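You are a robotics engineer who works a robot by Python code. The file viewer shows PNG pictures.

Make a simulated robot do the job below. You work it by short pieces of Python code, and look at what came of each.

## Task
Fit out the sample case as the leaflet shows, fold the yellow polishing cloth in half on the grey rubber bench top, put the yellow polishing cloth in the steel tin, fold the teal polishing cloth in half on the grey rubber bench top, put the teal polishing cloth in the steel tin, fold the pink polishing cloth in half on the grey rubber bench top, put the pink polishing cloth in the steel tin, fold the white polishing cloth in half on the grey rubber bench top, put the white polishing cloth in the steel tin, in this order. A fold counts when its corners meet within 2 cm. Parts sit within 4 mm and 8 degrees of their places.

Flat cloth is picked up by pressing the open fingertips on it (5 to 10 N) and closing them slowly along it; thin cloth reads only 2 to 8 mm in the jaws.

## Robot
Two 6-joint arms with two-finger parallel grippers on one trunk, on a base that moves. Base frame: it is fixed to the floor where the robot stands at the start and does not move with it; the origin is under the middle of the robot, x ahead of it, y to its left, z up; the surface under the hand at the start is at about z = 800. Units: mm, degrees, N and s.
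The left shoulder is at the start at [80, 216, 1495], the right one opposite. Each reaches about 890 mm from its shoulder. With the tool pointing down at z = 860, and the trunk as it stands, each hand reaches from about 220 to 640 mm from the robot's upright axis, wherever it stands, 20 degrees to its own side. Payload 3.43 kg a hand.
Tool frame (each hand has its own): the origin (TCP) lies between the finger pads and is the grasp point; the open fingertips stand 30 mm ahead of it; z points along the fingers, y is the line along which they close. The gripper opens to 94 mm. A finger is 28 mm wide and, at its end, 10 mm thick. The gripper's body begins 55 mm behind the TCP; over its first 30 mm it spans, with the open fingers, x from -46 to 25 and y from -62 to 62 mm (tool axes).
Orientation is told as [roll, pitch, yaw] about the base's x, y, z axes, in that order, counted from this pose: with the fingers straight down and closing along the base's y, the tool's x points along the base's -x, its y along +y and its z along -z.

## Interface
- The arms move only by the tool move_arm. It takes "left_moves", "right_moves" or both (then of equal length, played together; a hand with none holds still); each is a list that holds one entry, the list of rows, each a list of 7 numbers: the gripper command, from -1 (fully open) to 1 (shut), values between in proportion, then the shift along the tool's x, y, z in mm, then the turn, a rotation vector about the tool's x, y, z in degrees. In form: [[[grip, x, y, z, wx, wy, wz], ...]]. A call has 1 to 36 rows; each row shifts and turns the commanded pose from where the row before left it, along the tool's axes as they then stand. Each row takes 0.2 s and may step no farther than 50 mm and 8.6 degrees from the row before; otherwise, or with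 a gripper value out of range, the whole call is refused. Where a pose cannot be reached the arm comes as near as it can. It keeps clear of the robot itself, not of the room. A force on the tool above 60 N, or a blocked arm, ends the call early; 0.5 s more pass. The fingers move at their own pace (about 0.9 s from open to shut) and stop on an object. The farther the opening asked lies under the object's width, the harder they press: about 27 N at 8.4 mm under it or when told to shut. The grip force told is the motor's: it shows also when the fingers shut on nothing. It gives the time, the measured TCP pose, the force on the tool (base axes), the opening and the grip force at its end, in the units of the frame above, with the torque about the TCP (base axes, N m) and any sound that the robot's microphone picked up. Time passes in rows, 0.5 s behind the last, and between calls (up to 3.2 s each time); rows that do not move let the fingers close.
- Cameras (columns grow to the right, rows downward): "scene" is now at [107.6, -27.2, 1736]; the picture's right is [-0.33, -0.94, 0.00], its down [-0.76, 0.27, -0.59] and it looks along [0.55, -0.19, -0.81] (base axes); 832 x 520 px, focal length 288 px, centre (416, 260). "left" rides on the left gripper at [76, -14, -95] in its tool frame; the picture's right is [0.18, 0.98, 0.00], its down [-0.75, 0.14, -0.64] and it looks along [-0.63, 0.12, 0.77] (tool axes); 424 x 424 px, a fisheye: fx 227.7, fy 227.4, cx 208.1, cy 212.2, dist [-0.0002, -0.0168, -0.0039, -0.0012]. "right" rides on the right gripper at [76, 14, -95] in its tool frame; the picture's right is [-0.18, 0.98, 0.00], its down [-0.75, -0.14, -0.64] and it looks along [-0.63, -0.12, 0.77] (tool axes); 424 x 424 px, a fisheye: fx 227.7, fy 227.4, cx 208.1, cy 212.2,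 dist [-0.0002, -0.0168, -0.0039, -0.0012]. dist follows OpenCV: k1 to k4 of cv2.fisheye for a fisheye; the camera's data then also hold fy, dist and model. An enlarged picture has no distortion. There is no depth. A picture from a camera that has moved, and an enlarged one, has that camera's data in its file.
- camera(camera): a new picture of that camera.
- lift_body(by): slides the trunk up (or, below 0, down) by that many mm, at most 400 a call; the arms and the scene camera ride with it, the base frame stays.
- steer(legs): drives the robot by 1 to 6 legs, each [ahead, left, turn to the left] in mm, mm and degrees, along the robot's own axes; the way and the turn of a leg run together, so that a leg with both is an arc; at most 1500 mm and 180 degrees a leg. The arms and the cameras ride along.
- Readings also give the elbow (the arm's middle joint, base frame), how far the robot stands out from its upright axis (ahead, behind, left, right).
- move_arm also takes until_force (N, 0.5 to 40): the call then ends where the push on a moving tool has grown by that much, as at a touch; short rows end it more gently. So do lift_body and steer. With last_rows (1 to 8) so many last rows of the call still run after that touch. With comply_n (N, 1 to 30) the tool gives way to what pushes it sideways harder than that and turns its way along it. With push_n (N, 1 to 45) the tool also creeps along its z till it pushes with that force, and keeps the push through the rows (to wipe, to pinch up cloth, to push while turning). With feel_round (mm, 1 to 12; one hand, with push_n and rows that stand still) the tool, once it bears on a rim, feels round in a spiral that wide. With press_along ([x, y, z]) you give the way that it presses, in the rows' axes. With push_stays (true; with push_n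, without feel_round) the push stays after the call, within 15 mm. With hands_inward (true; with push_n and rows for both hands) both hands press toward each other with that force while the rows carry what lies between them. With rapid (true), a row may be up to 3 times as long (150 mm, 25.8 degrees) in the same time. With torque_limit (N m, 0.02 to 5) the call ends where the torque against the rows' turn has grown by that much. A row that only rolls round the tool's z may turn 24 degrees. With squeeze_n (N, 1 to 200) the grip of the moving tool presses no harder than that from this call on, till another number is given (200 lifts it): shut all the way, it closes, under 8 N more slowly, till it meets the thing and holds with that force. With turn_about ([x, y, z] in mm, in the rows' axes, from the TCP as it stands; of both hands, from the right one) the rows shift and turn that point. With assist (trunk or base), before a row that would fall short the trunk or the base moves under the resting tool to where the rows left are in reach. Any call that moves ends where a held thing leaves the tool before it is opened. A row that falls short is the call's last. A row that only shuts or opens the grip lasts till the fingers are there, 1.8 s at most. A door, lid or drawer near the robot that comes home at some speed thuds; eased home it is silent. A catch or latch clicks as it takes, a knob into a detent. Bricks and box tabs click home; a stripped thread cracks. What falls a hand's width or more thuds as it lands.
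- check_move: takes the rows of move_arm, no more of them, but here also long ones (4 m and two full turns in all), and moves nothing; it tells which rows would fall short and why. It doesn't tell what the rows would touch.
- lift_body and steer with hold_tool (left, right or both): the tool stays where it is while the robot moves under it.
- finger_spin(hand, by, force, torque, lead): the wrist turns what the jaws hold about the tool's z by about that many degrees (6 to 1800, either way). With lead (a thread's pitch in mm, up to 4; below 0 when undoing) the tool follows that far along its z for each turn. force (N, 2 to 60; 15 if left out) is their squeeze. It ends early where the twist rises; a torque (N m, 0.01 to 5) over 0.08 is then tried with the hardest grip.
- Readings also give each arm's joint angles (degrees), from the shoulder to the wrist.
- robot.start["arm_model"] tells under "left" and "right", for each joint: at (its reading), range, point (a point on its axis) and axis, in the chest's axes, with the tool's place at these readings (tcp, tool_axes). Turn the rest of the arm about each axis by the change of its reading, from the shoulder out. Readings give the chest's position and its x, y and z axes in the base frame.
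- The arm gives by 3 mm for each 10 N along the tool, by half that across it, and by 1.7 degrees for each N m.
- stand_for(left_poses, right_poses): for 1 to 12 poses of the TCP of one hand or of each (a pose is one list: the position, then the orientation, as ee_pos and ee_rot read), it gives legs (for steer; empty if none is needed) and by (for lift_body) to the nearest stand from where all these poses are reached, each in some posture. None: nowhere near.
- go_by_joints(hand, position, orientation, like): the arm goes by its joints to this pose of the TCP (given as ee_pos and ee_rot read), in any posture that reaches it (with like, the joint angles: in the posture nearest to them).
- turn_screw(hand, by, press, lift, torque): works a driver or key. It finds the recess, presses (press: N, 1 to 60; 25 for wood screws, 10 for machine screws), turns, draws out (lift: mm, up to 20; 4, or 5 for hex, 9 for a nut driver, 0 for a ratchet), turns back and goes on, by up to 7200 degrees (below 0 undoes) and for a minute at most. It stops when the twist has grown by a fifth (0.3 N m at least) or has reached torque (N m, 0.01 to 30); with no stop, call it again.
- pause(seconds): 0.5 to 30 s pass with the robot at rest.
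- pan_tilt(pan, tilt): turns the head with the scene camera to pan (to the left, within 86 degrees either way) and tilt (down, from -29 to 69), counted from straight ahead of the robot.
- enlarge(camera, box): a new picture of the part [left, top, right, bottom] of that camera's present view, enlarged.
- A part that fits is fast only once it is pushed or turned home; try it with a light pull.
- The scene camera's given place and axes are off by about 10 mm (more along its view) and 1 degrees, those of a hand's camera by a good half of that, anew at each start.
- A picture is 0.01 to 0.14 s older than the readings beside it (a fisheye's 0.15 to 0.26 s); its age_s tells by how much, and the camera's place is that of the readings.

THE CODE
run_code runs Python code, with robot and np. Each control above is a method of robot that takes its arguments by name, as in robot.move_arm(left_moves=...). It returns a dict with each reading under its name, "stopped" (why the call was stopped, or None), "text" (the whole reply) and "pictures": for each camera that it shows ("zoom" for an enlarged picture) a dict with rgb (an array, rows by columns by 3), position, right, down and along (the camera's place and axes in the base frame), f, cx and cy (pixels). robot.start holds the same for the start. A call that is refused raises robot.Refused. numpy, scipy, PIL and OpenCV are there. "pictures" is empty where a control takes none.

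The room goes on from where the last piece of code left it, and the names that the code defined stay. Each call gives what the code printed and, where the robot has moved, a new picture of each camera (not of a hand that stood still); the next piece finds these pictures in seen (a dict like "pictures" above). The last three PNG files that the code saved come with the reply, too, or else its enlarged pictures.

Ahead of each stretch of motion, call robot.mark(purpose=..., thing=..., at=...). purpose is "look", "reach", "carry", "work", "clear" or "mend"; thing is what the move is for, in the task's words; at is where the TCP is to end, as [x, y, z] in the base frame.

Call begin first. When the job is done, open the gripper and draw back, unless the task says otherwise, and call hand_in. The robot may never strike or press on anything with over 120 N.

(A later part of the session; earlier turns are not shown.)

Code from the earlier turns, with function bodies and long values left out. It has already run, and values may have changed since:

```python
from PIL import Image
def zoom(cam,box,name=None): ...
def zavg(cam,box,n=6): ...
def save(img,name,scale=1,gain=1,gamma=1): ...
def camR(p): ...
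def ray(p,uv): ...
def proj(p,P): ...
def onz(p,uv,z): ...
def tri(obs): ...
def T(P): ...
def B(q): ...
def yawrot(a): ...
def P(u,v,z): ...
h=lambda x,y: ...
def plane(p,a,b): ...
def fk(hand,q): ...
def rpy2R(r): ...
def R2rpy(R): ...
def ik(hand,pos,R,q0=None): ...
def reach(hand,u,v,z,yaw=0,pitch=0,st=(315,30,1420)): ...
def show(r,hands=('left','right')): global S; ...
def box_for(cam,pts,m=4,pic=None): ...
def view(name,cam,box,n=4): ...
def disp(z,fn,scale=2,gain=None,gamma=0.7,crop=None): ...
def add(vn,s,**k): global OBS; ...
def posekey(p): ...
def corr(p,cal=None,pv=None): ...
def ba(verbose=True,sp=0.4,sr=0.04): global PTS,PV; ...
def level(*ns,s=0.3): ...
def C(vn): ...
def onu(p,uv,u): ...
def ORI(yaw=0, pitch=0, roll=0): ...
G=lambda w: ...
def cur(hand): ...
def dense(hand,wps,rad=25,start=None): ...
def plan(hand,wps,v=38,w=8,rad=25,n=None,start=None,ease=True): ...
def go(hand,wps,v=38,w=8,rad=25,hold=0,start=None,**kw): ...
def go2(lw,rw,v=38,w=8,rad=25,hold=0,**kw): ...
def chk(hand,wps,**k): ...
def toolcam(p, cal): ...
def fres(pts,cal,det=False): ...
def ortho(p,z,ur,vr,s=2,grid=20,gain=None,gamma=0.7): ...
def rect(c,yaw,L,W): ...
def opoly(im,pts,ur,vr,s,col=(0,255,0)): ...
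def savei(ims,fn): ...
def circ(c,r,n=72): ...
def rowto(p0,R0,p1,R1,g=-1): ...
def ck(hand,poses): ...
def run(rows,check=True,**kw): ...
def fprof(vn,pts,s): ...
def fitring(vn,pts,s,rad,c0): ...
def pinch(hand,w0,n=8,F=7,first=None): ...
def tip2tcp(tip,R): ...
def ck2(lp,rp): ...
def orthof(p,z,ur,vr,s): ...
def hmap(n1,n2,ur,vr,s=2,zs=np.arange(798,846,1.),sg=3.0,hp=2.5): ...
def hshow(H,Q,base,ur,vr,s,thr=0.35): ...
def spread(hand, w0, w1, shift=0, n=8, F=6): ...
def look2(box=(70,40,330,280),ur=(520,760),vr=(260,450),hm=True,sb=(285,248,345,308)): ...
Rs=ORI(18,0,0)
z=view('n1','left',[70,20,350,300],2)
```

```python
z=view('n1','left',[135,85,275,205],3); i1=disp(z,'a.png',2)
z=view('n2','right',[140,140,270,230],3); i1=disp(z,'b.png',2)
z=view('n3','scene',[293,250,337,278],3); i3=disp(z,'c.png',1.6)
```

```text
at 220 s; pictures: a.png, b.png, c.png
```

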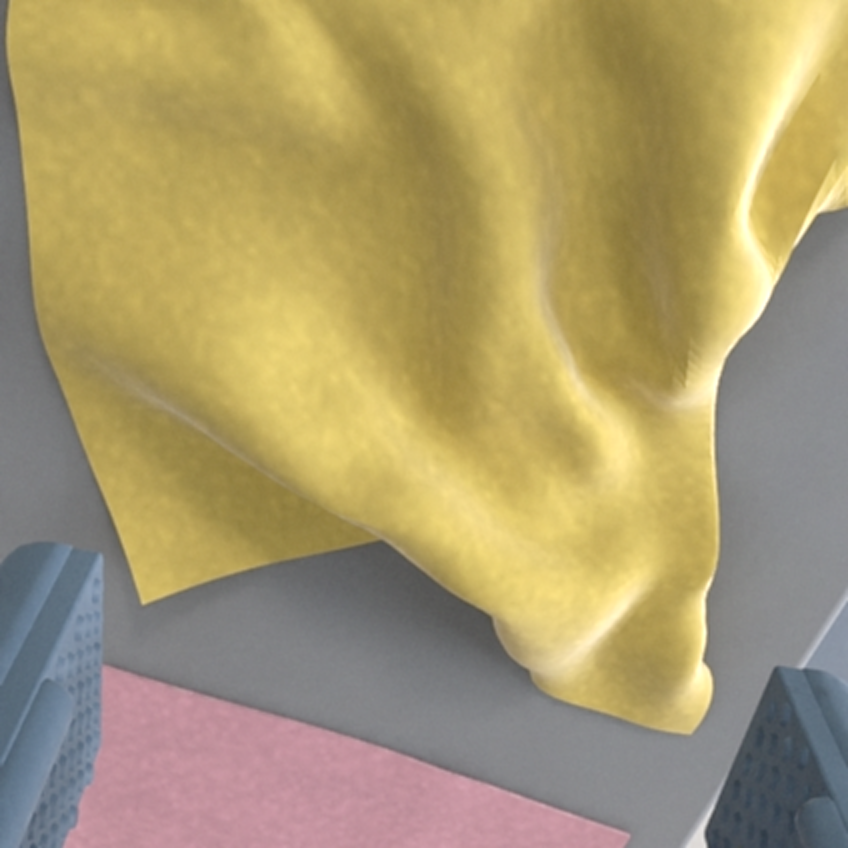

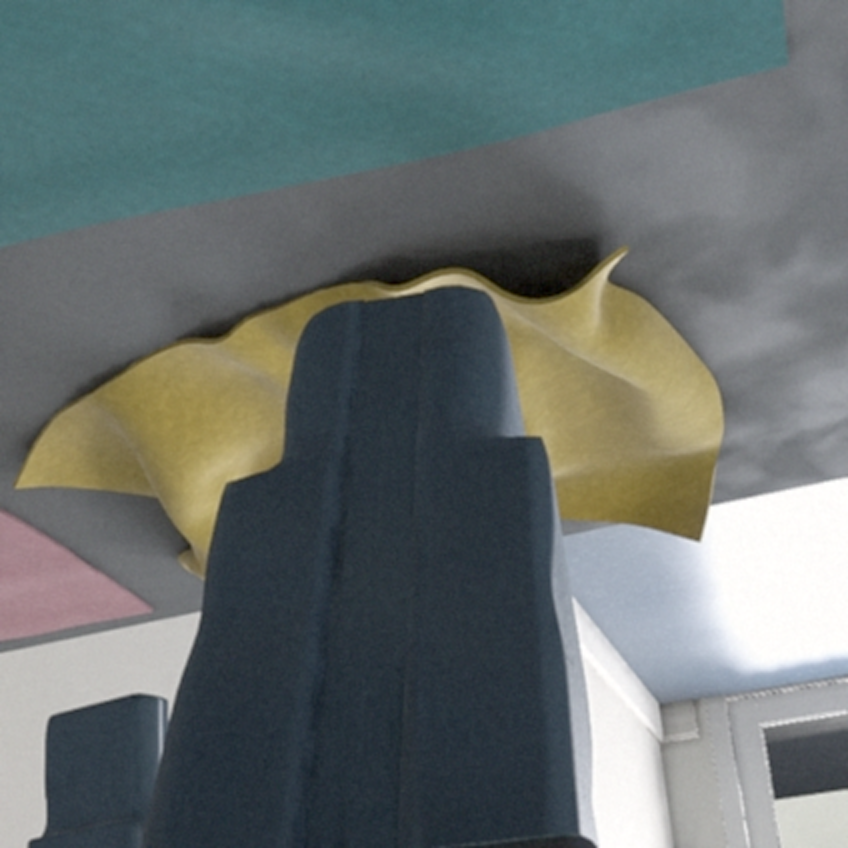

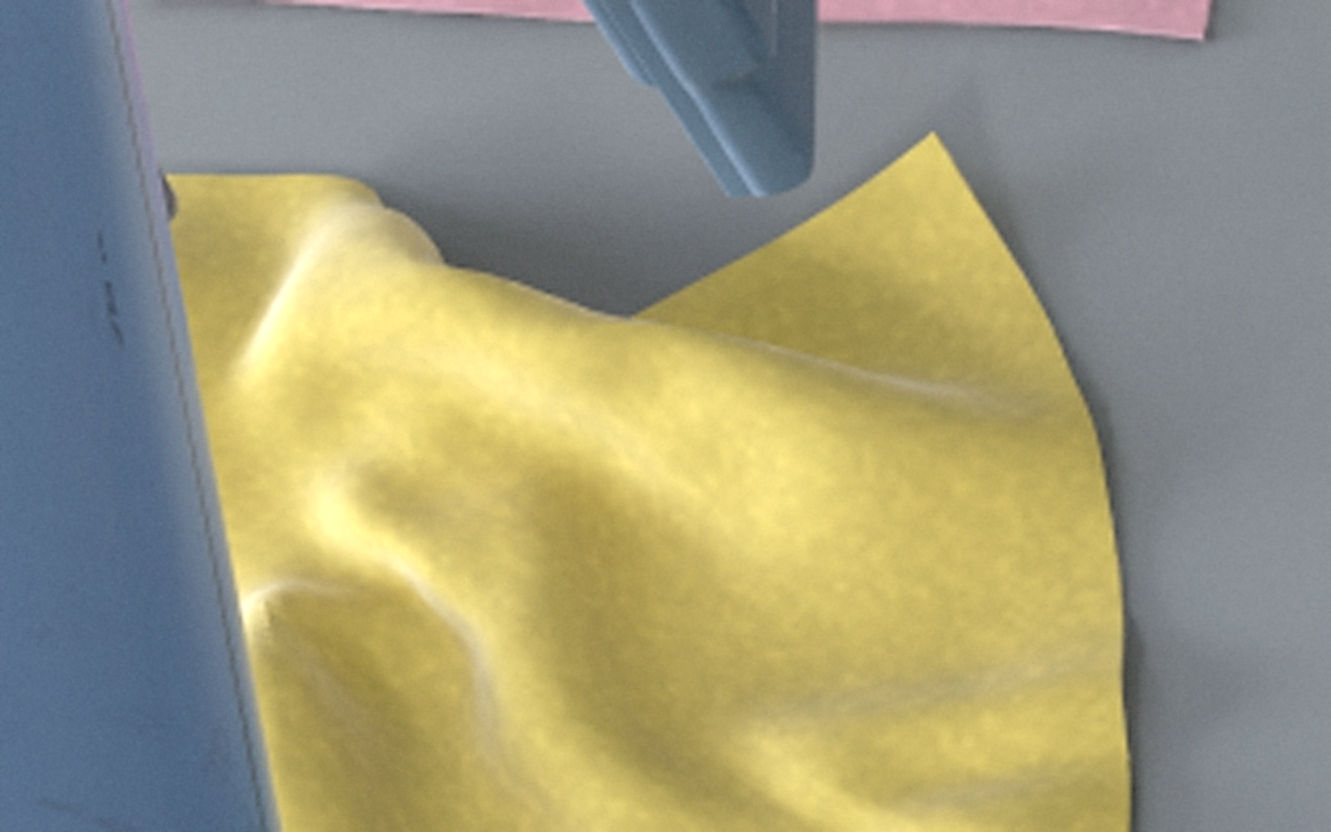

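```python
Rs=ORI(4,0,0)
robot.mark(purpose='mend',thing='yellow polishing cloth',at=P(708,366,833))
r=go('left',[([708,376,870],Rs,G(68)),([708,376,838],Rs,G(68))],v=18,rad=10)
z=view('n1','left',[90,60,330,300],1); i1=disp(z,'d.png',2)
r=spread('left',68,94,shift=-11,n=6)
r=go('left',[([708,365,872],Rs,G(92)),([672,368,905],ORI(-5,0,0),G(80))],v=26,rad=20,hold=1)
look2(box=(80,0,340,260),hm=False)
```

```text
t 221.5 stopped None
left T [707.71 375.92 837.7 ] rot [0.2 0.  4.3] F [ 2.01 -0.55  0.3 ] tq [-0.04, 0.19, -0.08] w 67.9 gf 0.0 q [15.2, 19.0, 0.0, 72.8, -0.2, -91.8, -11.9]
chest [ 178.25   26.89 1400.  ] base [176.1, -35.9, -19.0]
left joints allow a turn about the tool's z of [160.0, -180.0]
t 223.7 stopped None
left T [708.71 367.03 832.  ] rot [ 0.4 -0.3  4.4] F [-1.31  3.89  6.9 ] tq [0.13, 0.26, -0.08] w 93.7 gf 0.2 q [14.0, 18.8, 0.0, 72.2, -0.3, -90.6, -10.7]
chest [ 177.55   27.06 1400.  ] base [176.2, -35.8, -19.0]
left joints allow a turn about the tool's z of [160.0, -180.0]
t 225.5 stopped None
left T [671.76 367.09 902.2 ] rot [-0.3 -0.1 -5.3] F [1.88 0.68 0.3 ] tq [0.01, 0.19, -0.06] w 79.3 gf 0.1 q [15.7, 13.4, 0.0, 92.5, 0.3, -106.0, -21.9]
chest [ 178.19   26.76 1399.9 ] base [176.2, -35.9, -19.0]
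left joints allow a turn about the tool's z of [150.0, -190.0]
at 226 s; pictures: scene, left, b.png, c.png, a.png
```

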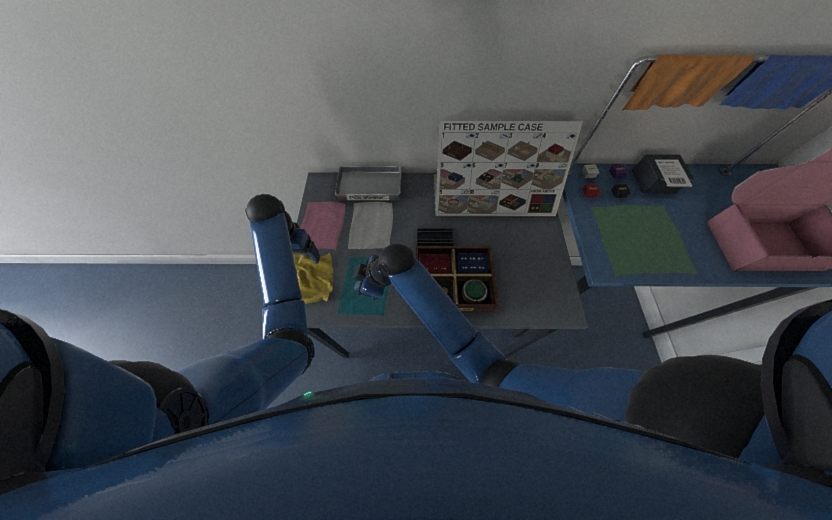

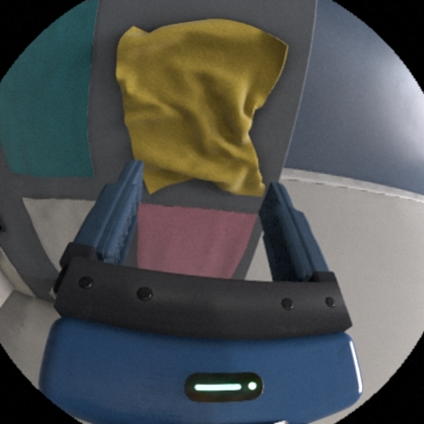

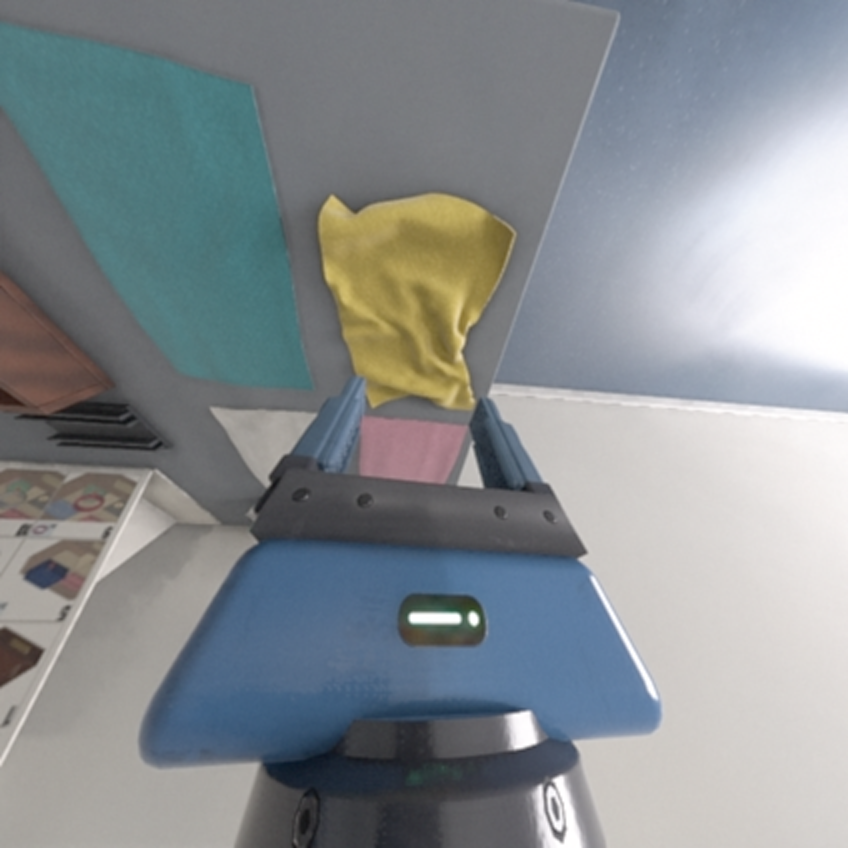

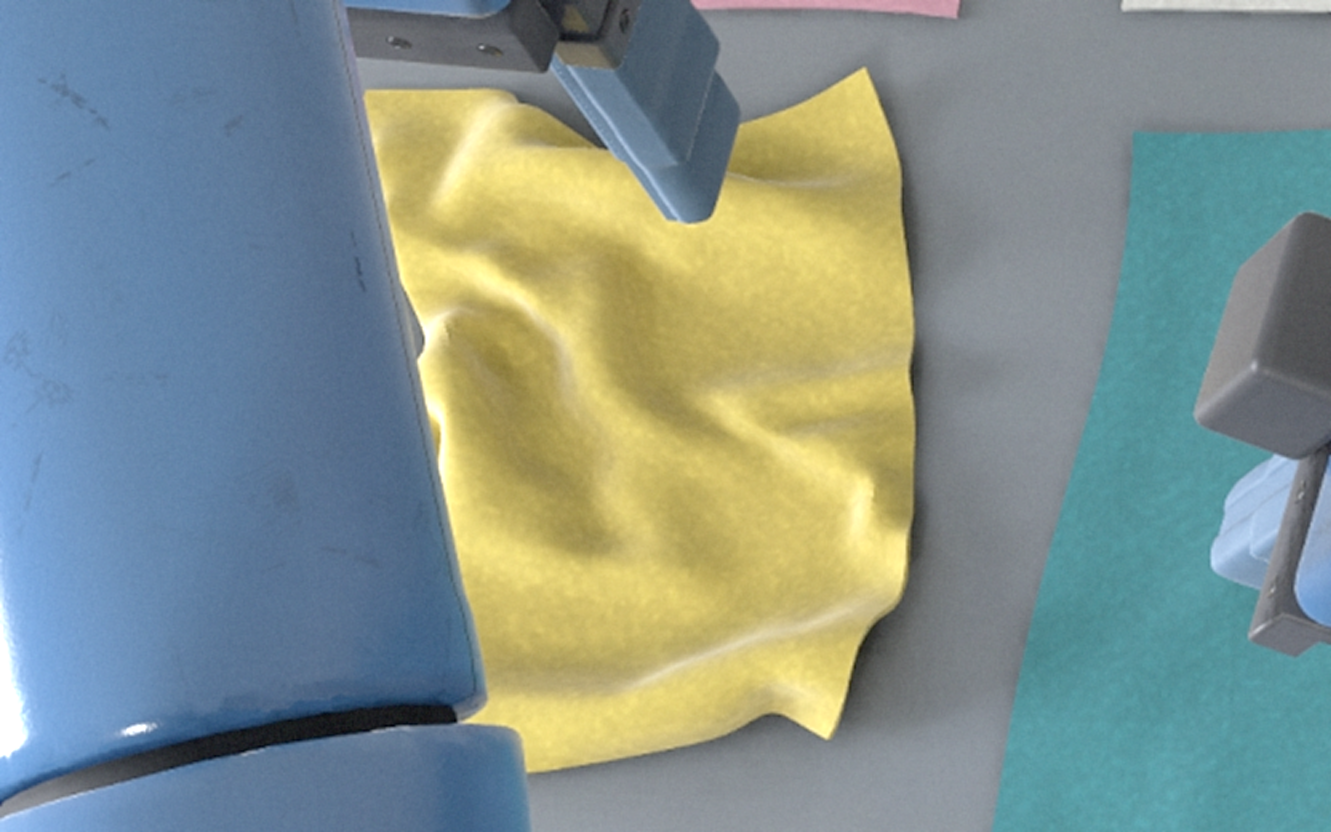

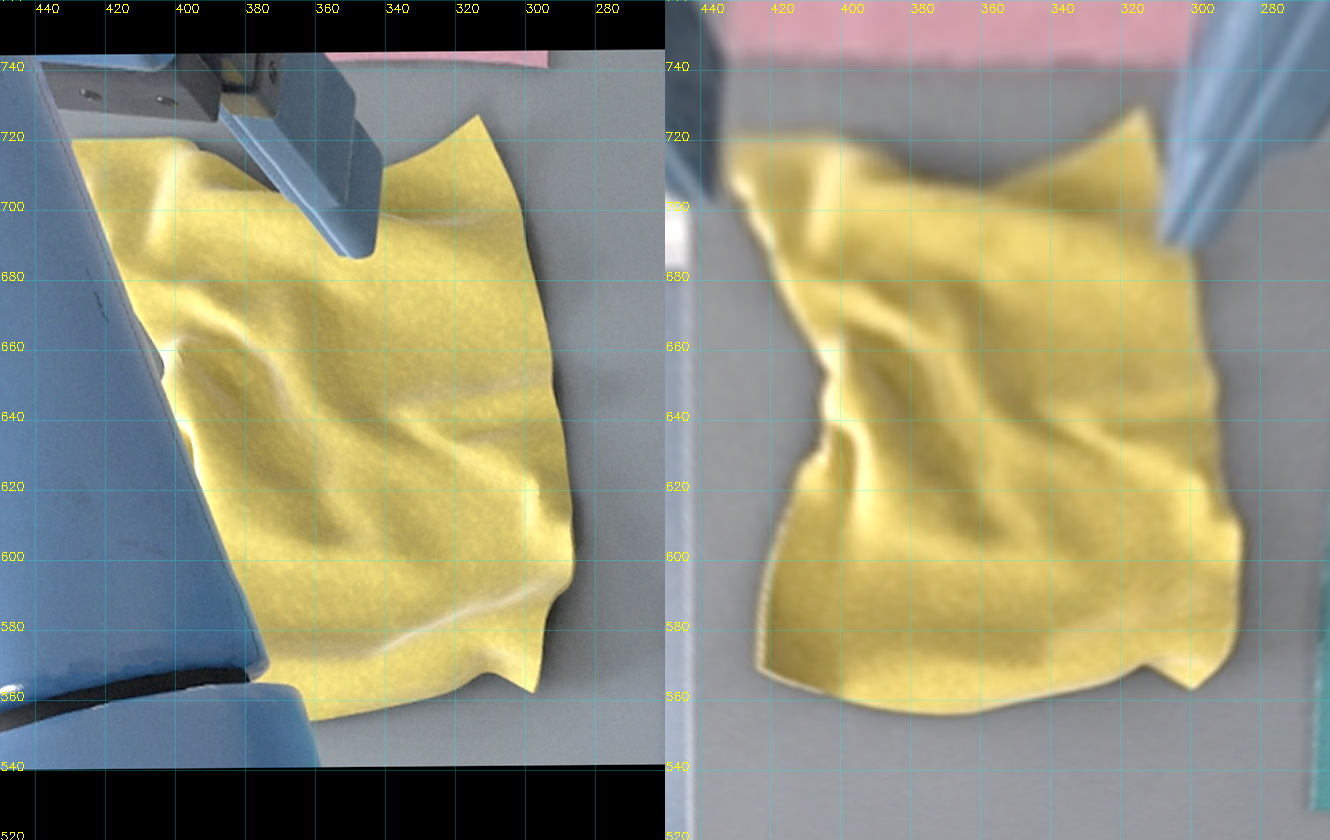

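```python
Rs=ORI(2,0,0)
robot.mark(purpose='mend',thing='yellow polishing cloth',at=P(639,363,833))
r=go('left',[([641,370,870],Rs,G(42)),([639,371,838],Rs,G(40))],v=20,rad=15)
r=spread('left',40,94,shift=-8,n=9)
robot.mark(purpose='reach',thing='yellow polishing cloth',at=P(582,362,833))
r=go('left',[([639,363,868],Rs,G(92)),([600,362,900],ORI(-60,0,0),G(50)),([585,362,895],ORI(-90,0,0),G(34))],v=26,w=8.4,rad=20,hold=1)
look2(box=(110,70,350,310),hm=True,sb=(281,248,341,308))
```

```text
t 227.5 stopped None
left T [638.69 370.81 838.1 ] rot [0.  0.3 2.3] F [1.04 0.06 0.2 ] tq [-0.07, 0.1, 0.02] w 39.4 gf 0.1 q [17.3, 7.9, 0.0, 88.3, -0.1, -96.5, -16.0]
chest [ 178.1    26.73 1399.9 ] base [176.1, -35.9, -19.0]
left joints allow a turn about the tool's z of [150.0, -180.0]
t 236.9 stopped None
left T [639.35 362.   833.  ] rot [0.2 0.1 2. ] F [ 1.09 -0.35  6.5 ] tq [0.14, 0.24, 0.0] w 93.8 gf 0.1 q [16.1, 7.4, 0.0, 87.9, -0.2, -95.3, -15.0]
chest [ 177.71   26.05 1399.9 ] base [176.2, -35.9, -19.0]
left joints allow a turn about the tool's z of [150.0, -180.0]
t 240.5 stopped None
left T [584.49 363.32 893.2 ] rot [  0.   -0.4 -89.9] F [1.86 0.15 1.3 ] tq [0.03, 0.07, 0.05] w 33.0 gf 0.0 q [19.2, 0.2, 0.0, 107.4, 0.4, -107.8, -109.9]
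chest [ 178.1    26.73 1399.9 ] base [176.1, -35.9, -19.0]
left joints allow a turn about the tool's z of [60.0, -280.0]
at 241 s; pictures: scene, left, b.png, c.png, a.png
```

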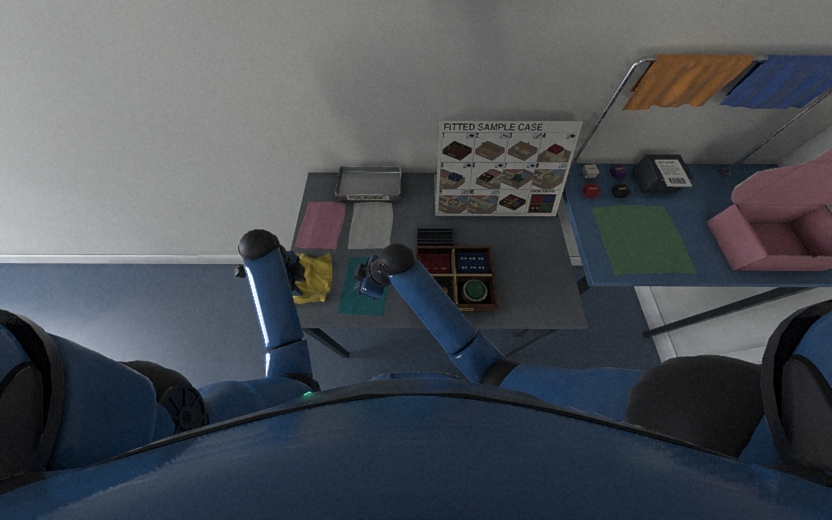

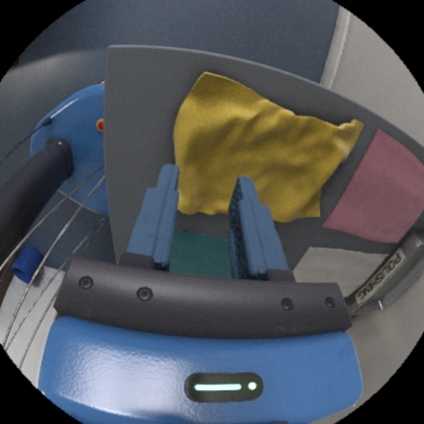

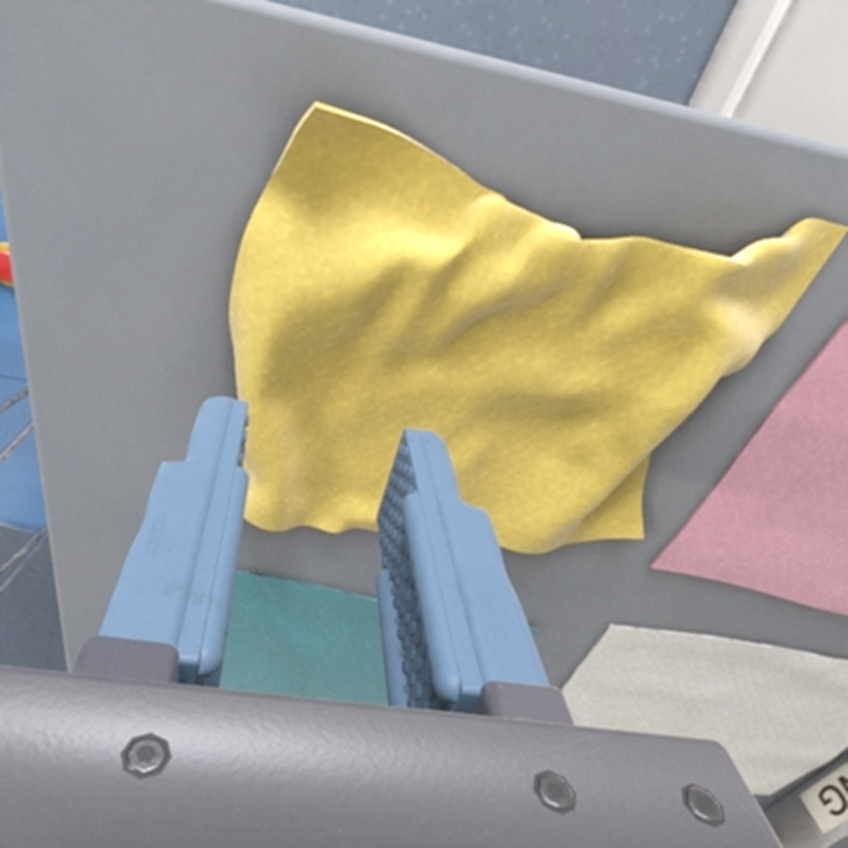

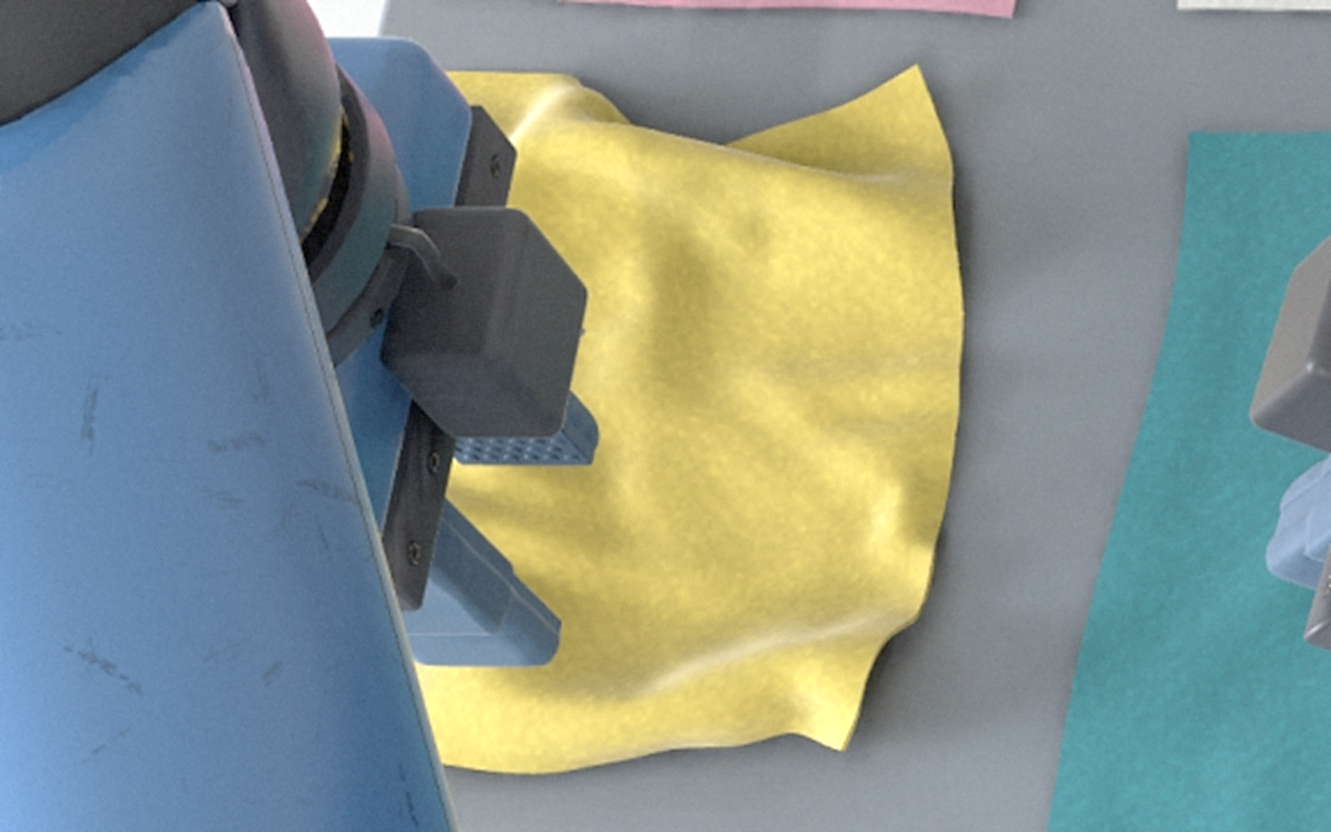

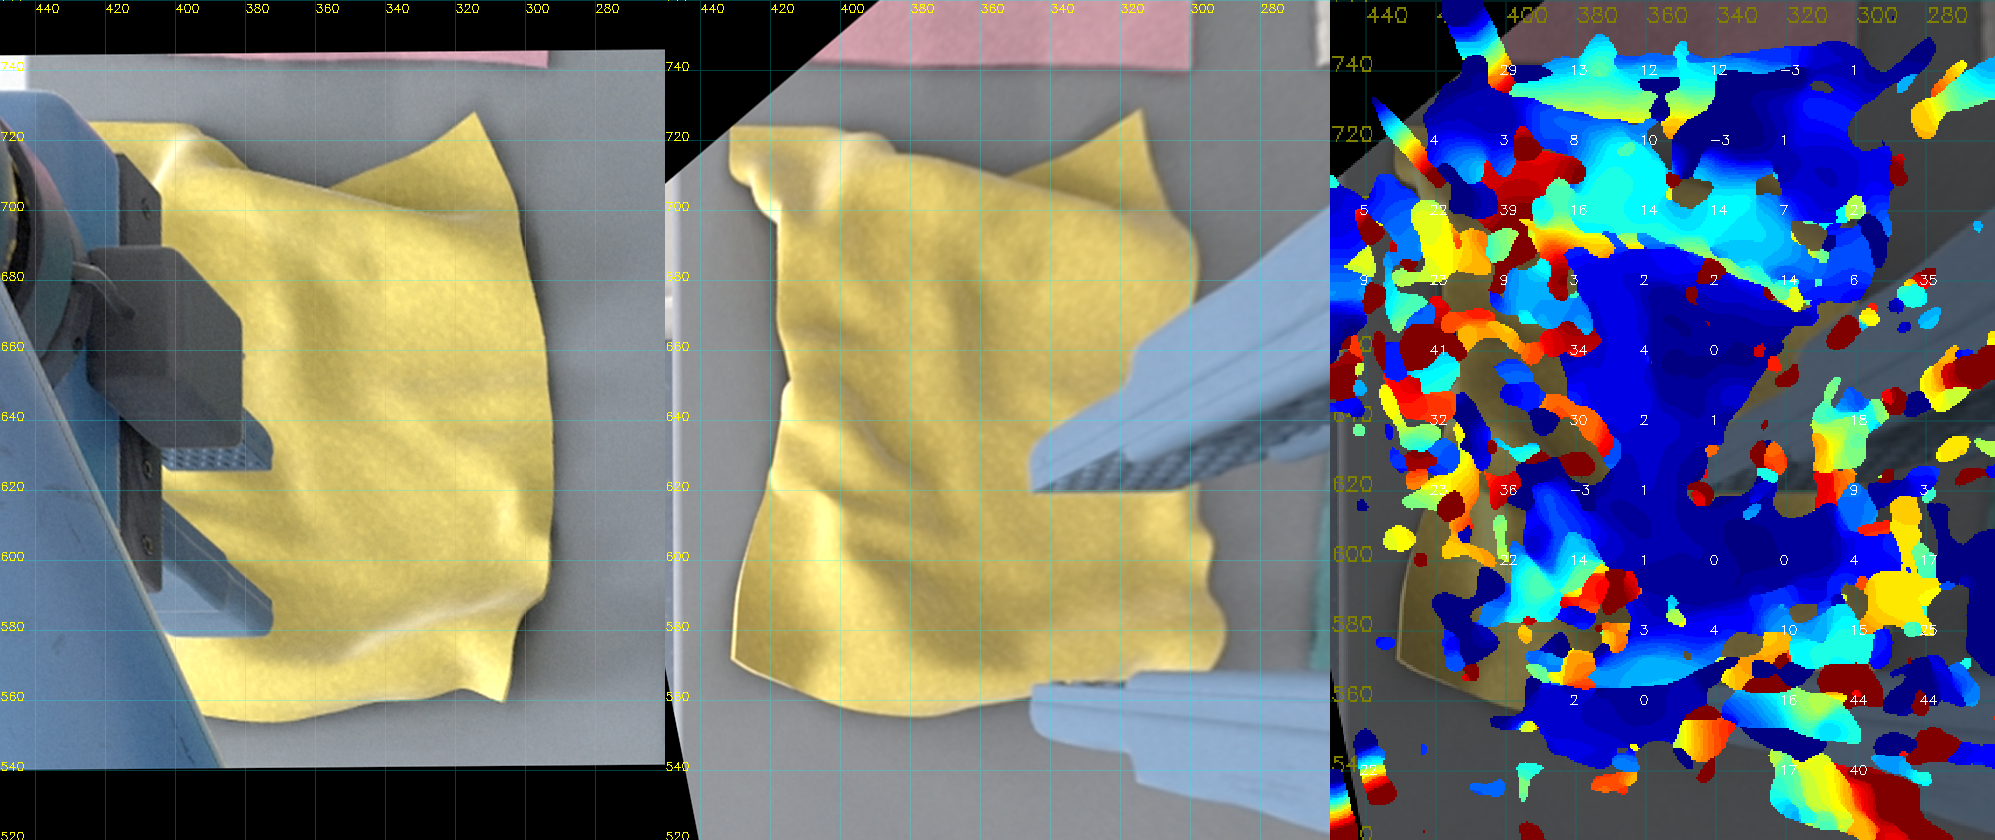

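```python
R0=ORI(-90,0,0)
robot.mark(purpose='reach',thing='yellow polishing cloth',at=P(576,368,833))
r=go('left',[([576,368,862],R0,G(30)),([576,368,837],R0,G(30))],v=20,rad=10)
r=pinch('left',30,n=7)
z=view('n1','left',[110,70,350,310],1); i1=disp(z,'d.png',2)
robot.mark(purpose='work',thing='yellow polishing cloth',at=P(645,369,888))
r=go('left',[([583,368,860],R0,None),([608,368,883],ORI(-90,0,-4),None),([645,369,890],ORI(-90,0,-8),None)],v=11,rad=20,hold=1)
look2(box=(90,70,330,310),hm=False,sb=(281,248,341,308))
```

```text
t 241.8 stopped None
left T [576.36 367.81 837.2 ] rot [ -0.1   0.  -89.8] F [ 3.08 -0.58  4.4 ] tq [0.02, 0.32, 0.09] w 29.9 gf 0.1 q [20.1, -1.8, 0.0, 99.4, -0.1, -97.7, -110.9]
chest [ 177.79   26.4  1400.  ] base [176.2, -35.9, -19.0]
left joints allow a turn about the tool's z of [60.0, -280.0]
t 249.5 stopped None
left T [575.41 367.78 831.7 ] rot [ -0.3   0.1 -89.8] F [1.29 0.26 6.9 ] tq [0.0, 0.41, 0.13] w 3.1 gf 4.4 q [20.1, -1.7, 0.0, 98.4, -0.2, -96.9, -110.9]
chest [ 177.32   26.23 1399.9 ] base [176.1, -35.9, -19.0]
left_mean force [1.35, -0.41, 6.32]
right_mean force [-0.23, -1.05, -0.53]
left joints allow a turn about the tool's z of [60.0, -280.0]
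t 252.0 stopped None
left T [645.5 368.5 887.8] rot [ -7.7  -0.1 -90.2] F [ 2.02  0.31 -1.  ] tq [-0.14, 0.3, 0.14] w 2.0 gf 27.1 q [15.7, 13.2, 0.0, 89.8, -2.3, -110.4, -107.5]
chest [ 178.32   26.7  1399.9 ] base [176.1, -35.9, -19.0]
left joints allow a turn about the tool's z of [60.0, -280.0]
at 252 s; pictures: scene, left, b.png, c.png, a.png
```

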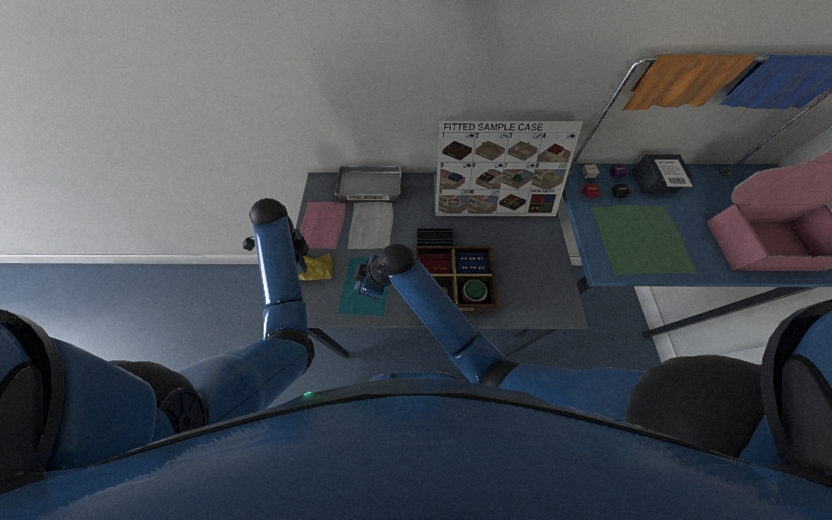

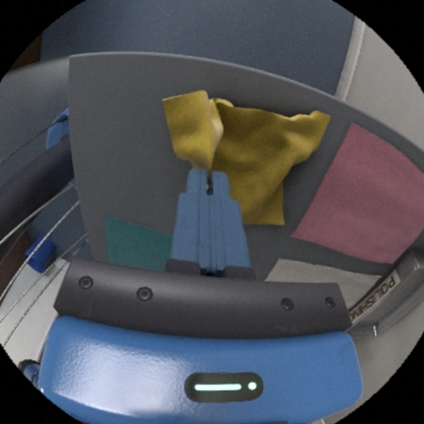

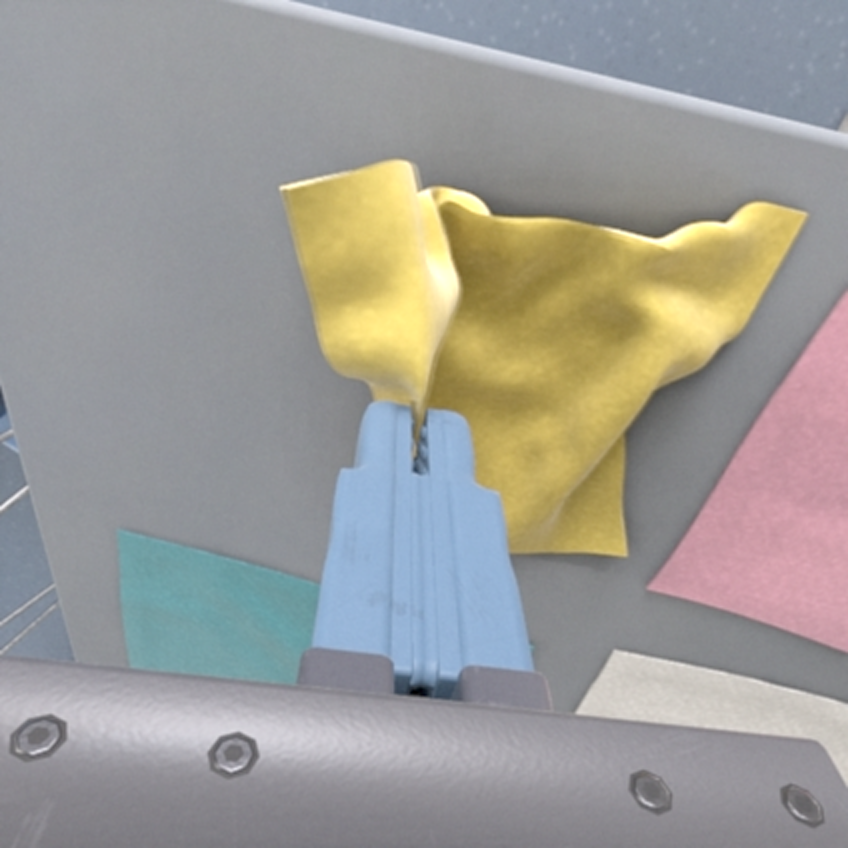

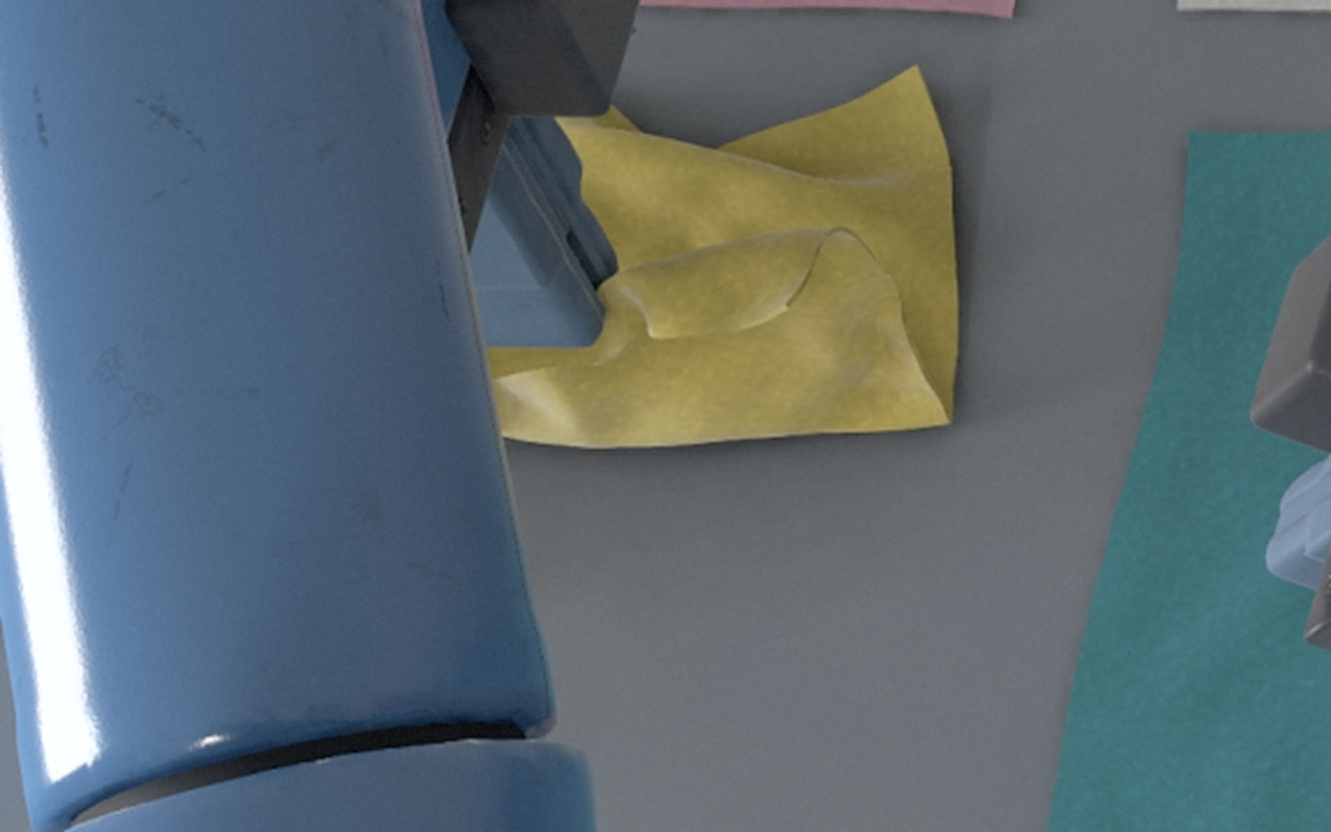

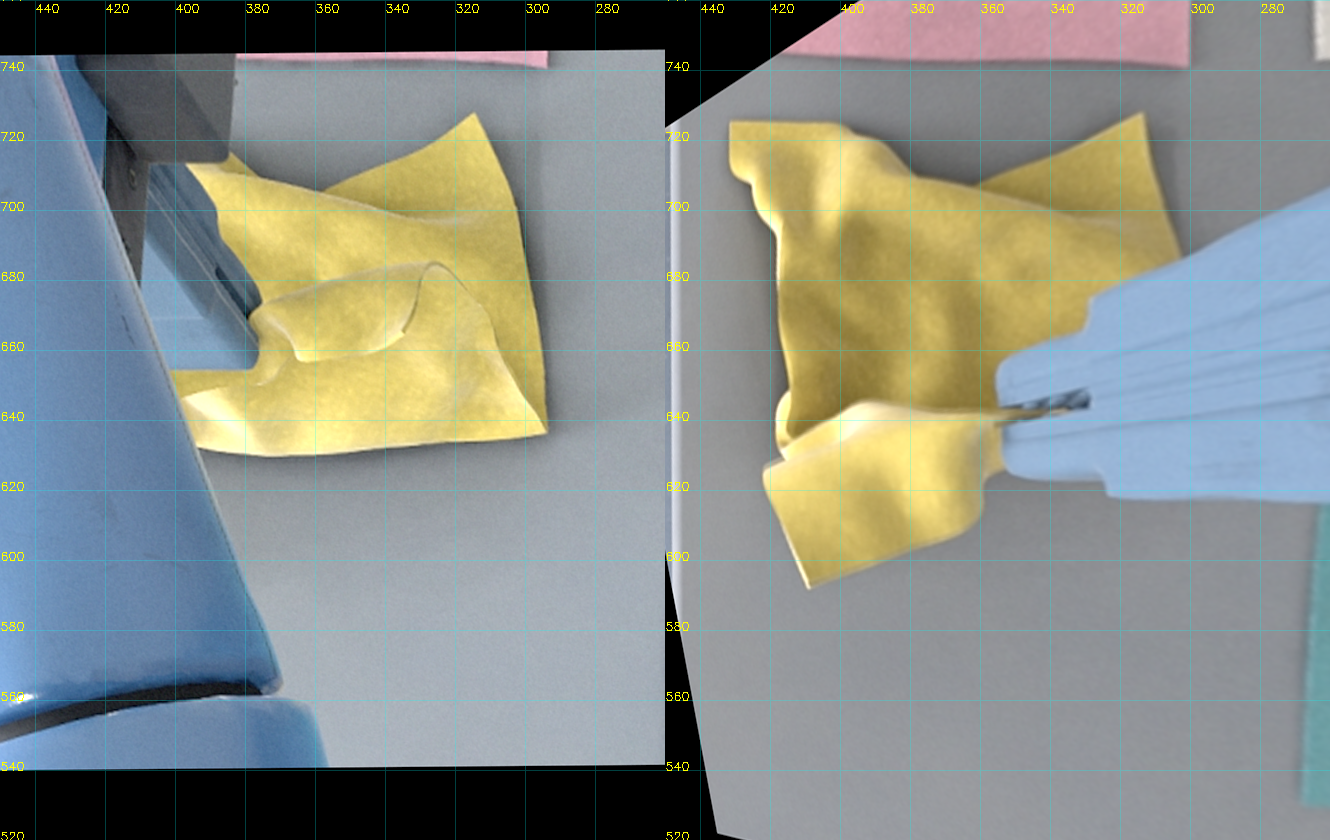

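```python
robot.mark(purpose='work',thing='yellow polishing cloth',at=P(700,371,851))
r=go('left',[([682,370,876],ORI(-90,0,-15),None),([700,371,851],ORI(-90,0,-21),None)],v=11,rad=20)
z=view('n1','left',[90,70,330,310],1); i1=disp(z,'d.png',2)
rows=plan('left',[([702,371,854],ORI(-90,0,-16),G(40))],v=10)+[[G(40),0,0,0,0,0,0]]*3
r=run({'left':rows})
look2(box=(90,70,330,310),hm=False,sb=(281,238,341,298))
Image.fromarray(np.hstack([i1,np.array(Image.open('b.png'))])).save('b.png')
```

```text
t 254.1 stopped None
left T [699.05 371.07 851.  ] rot [-21.2   0.  -89.7] F [2.37 1.39 0.  ] tq [-0.27, 0.45, 0.19] w 2.0 gf 27.1 q [12.9, 31.8, 0.0, 52.4, -5.0, -104.8, -104.0]
chest [ 178.1    26.73 1399.9 ] base [176.1, -35.9, -19.0]
left joints allow a turn about the tool's z of [60.0, -270.0]
t 255.4 stopped None
left T [703.   371.02 853.8 ] rot [-16.1   0.1 -90.2] F [ 1.31 -0.38 -1.  ] tq [0.03, 0.42, -0.01] w 40.0 gf 0.1 q [13.1, 28.4, 0.0, 59.6, -4.1, -103.6, -104.7]
chest [ 178.19   26.76 1399.9 ] base [176.2, -35.9, -19.0]
left_mean force [1.18, -0.76, -1.01]
right_mean force [0.04, -1.19, -0.72]
left joints allow a turn about the tool's z of [60.0, -270.0]
at 255 s; pictures: scene, left, c.png, a.png, b.png
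```

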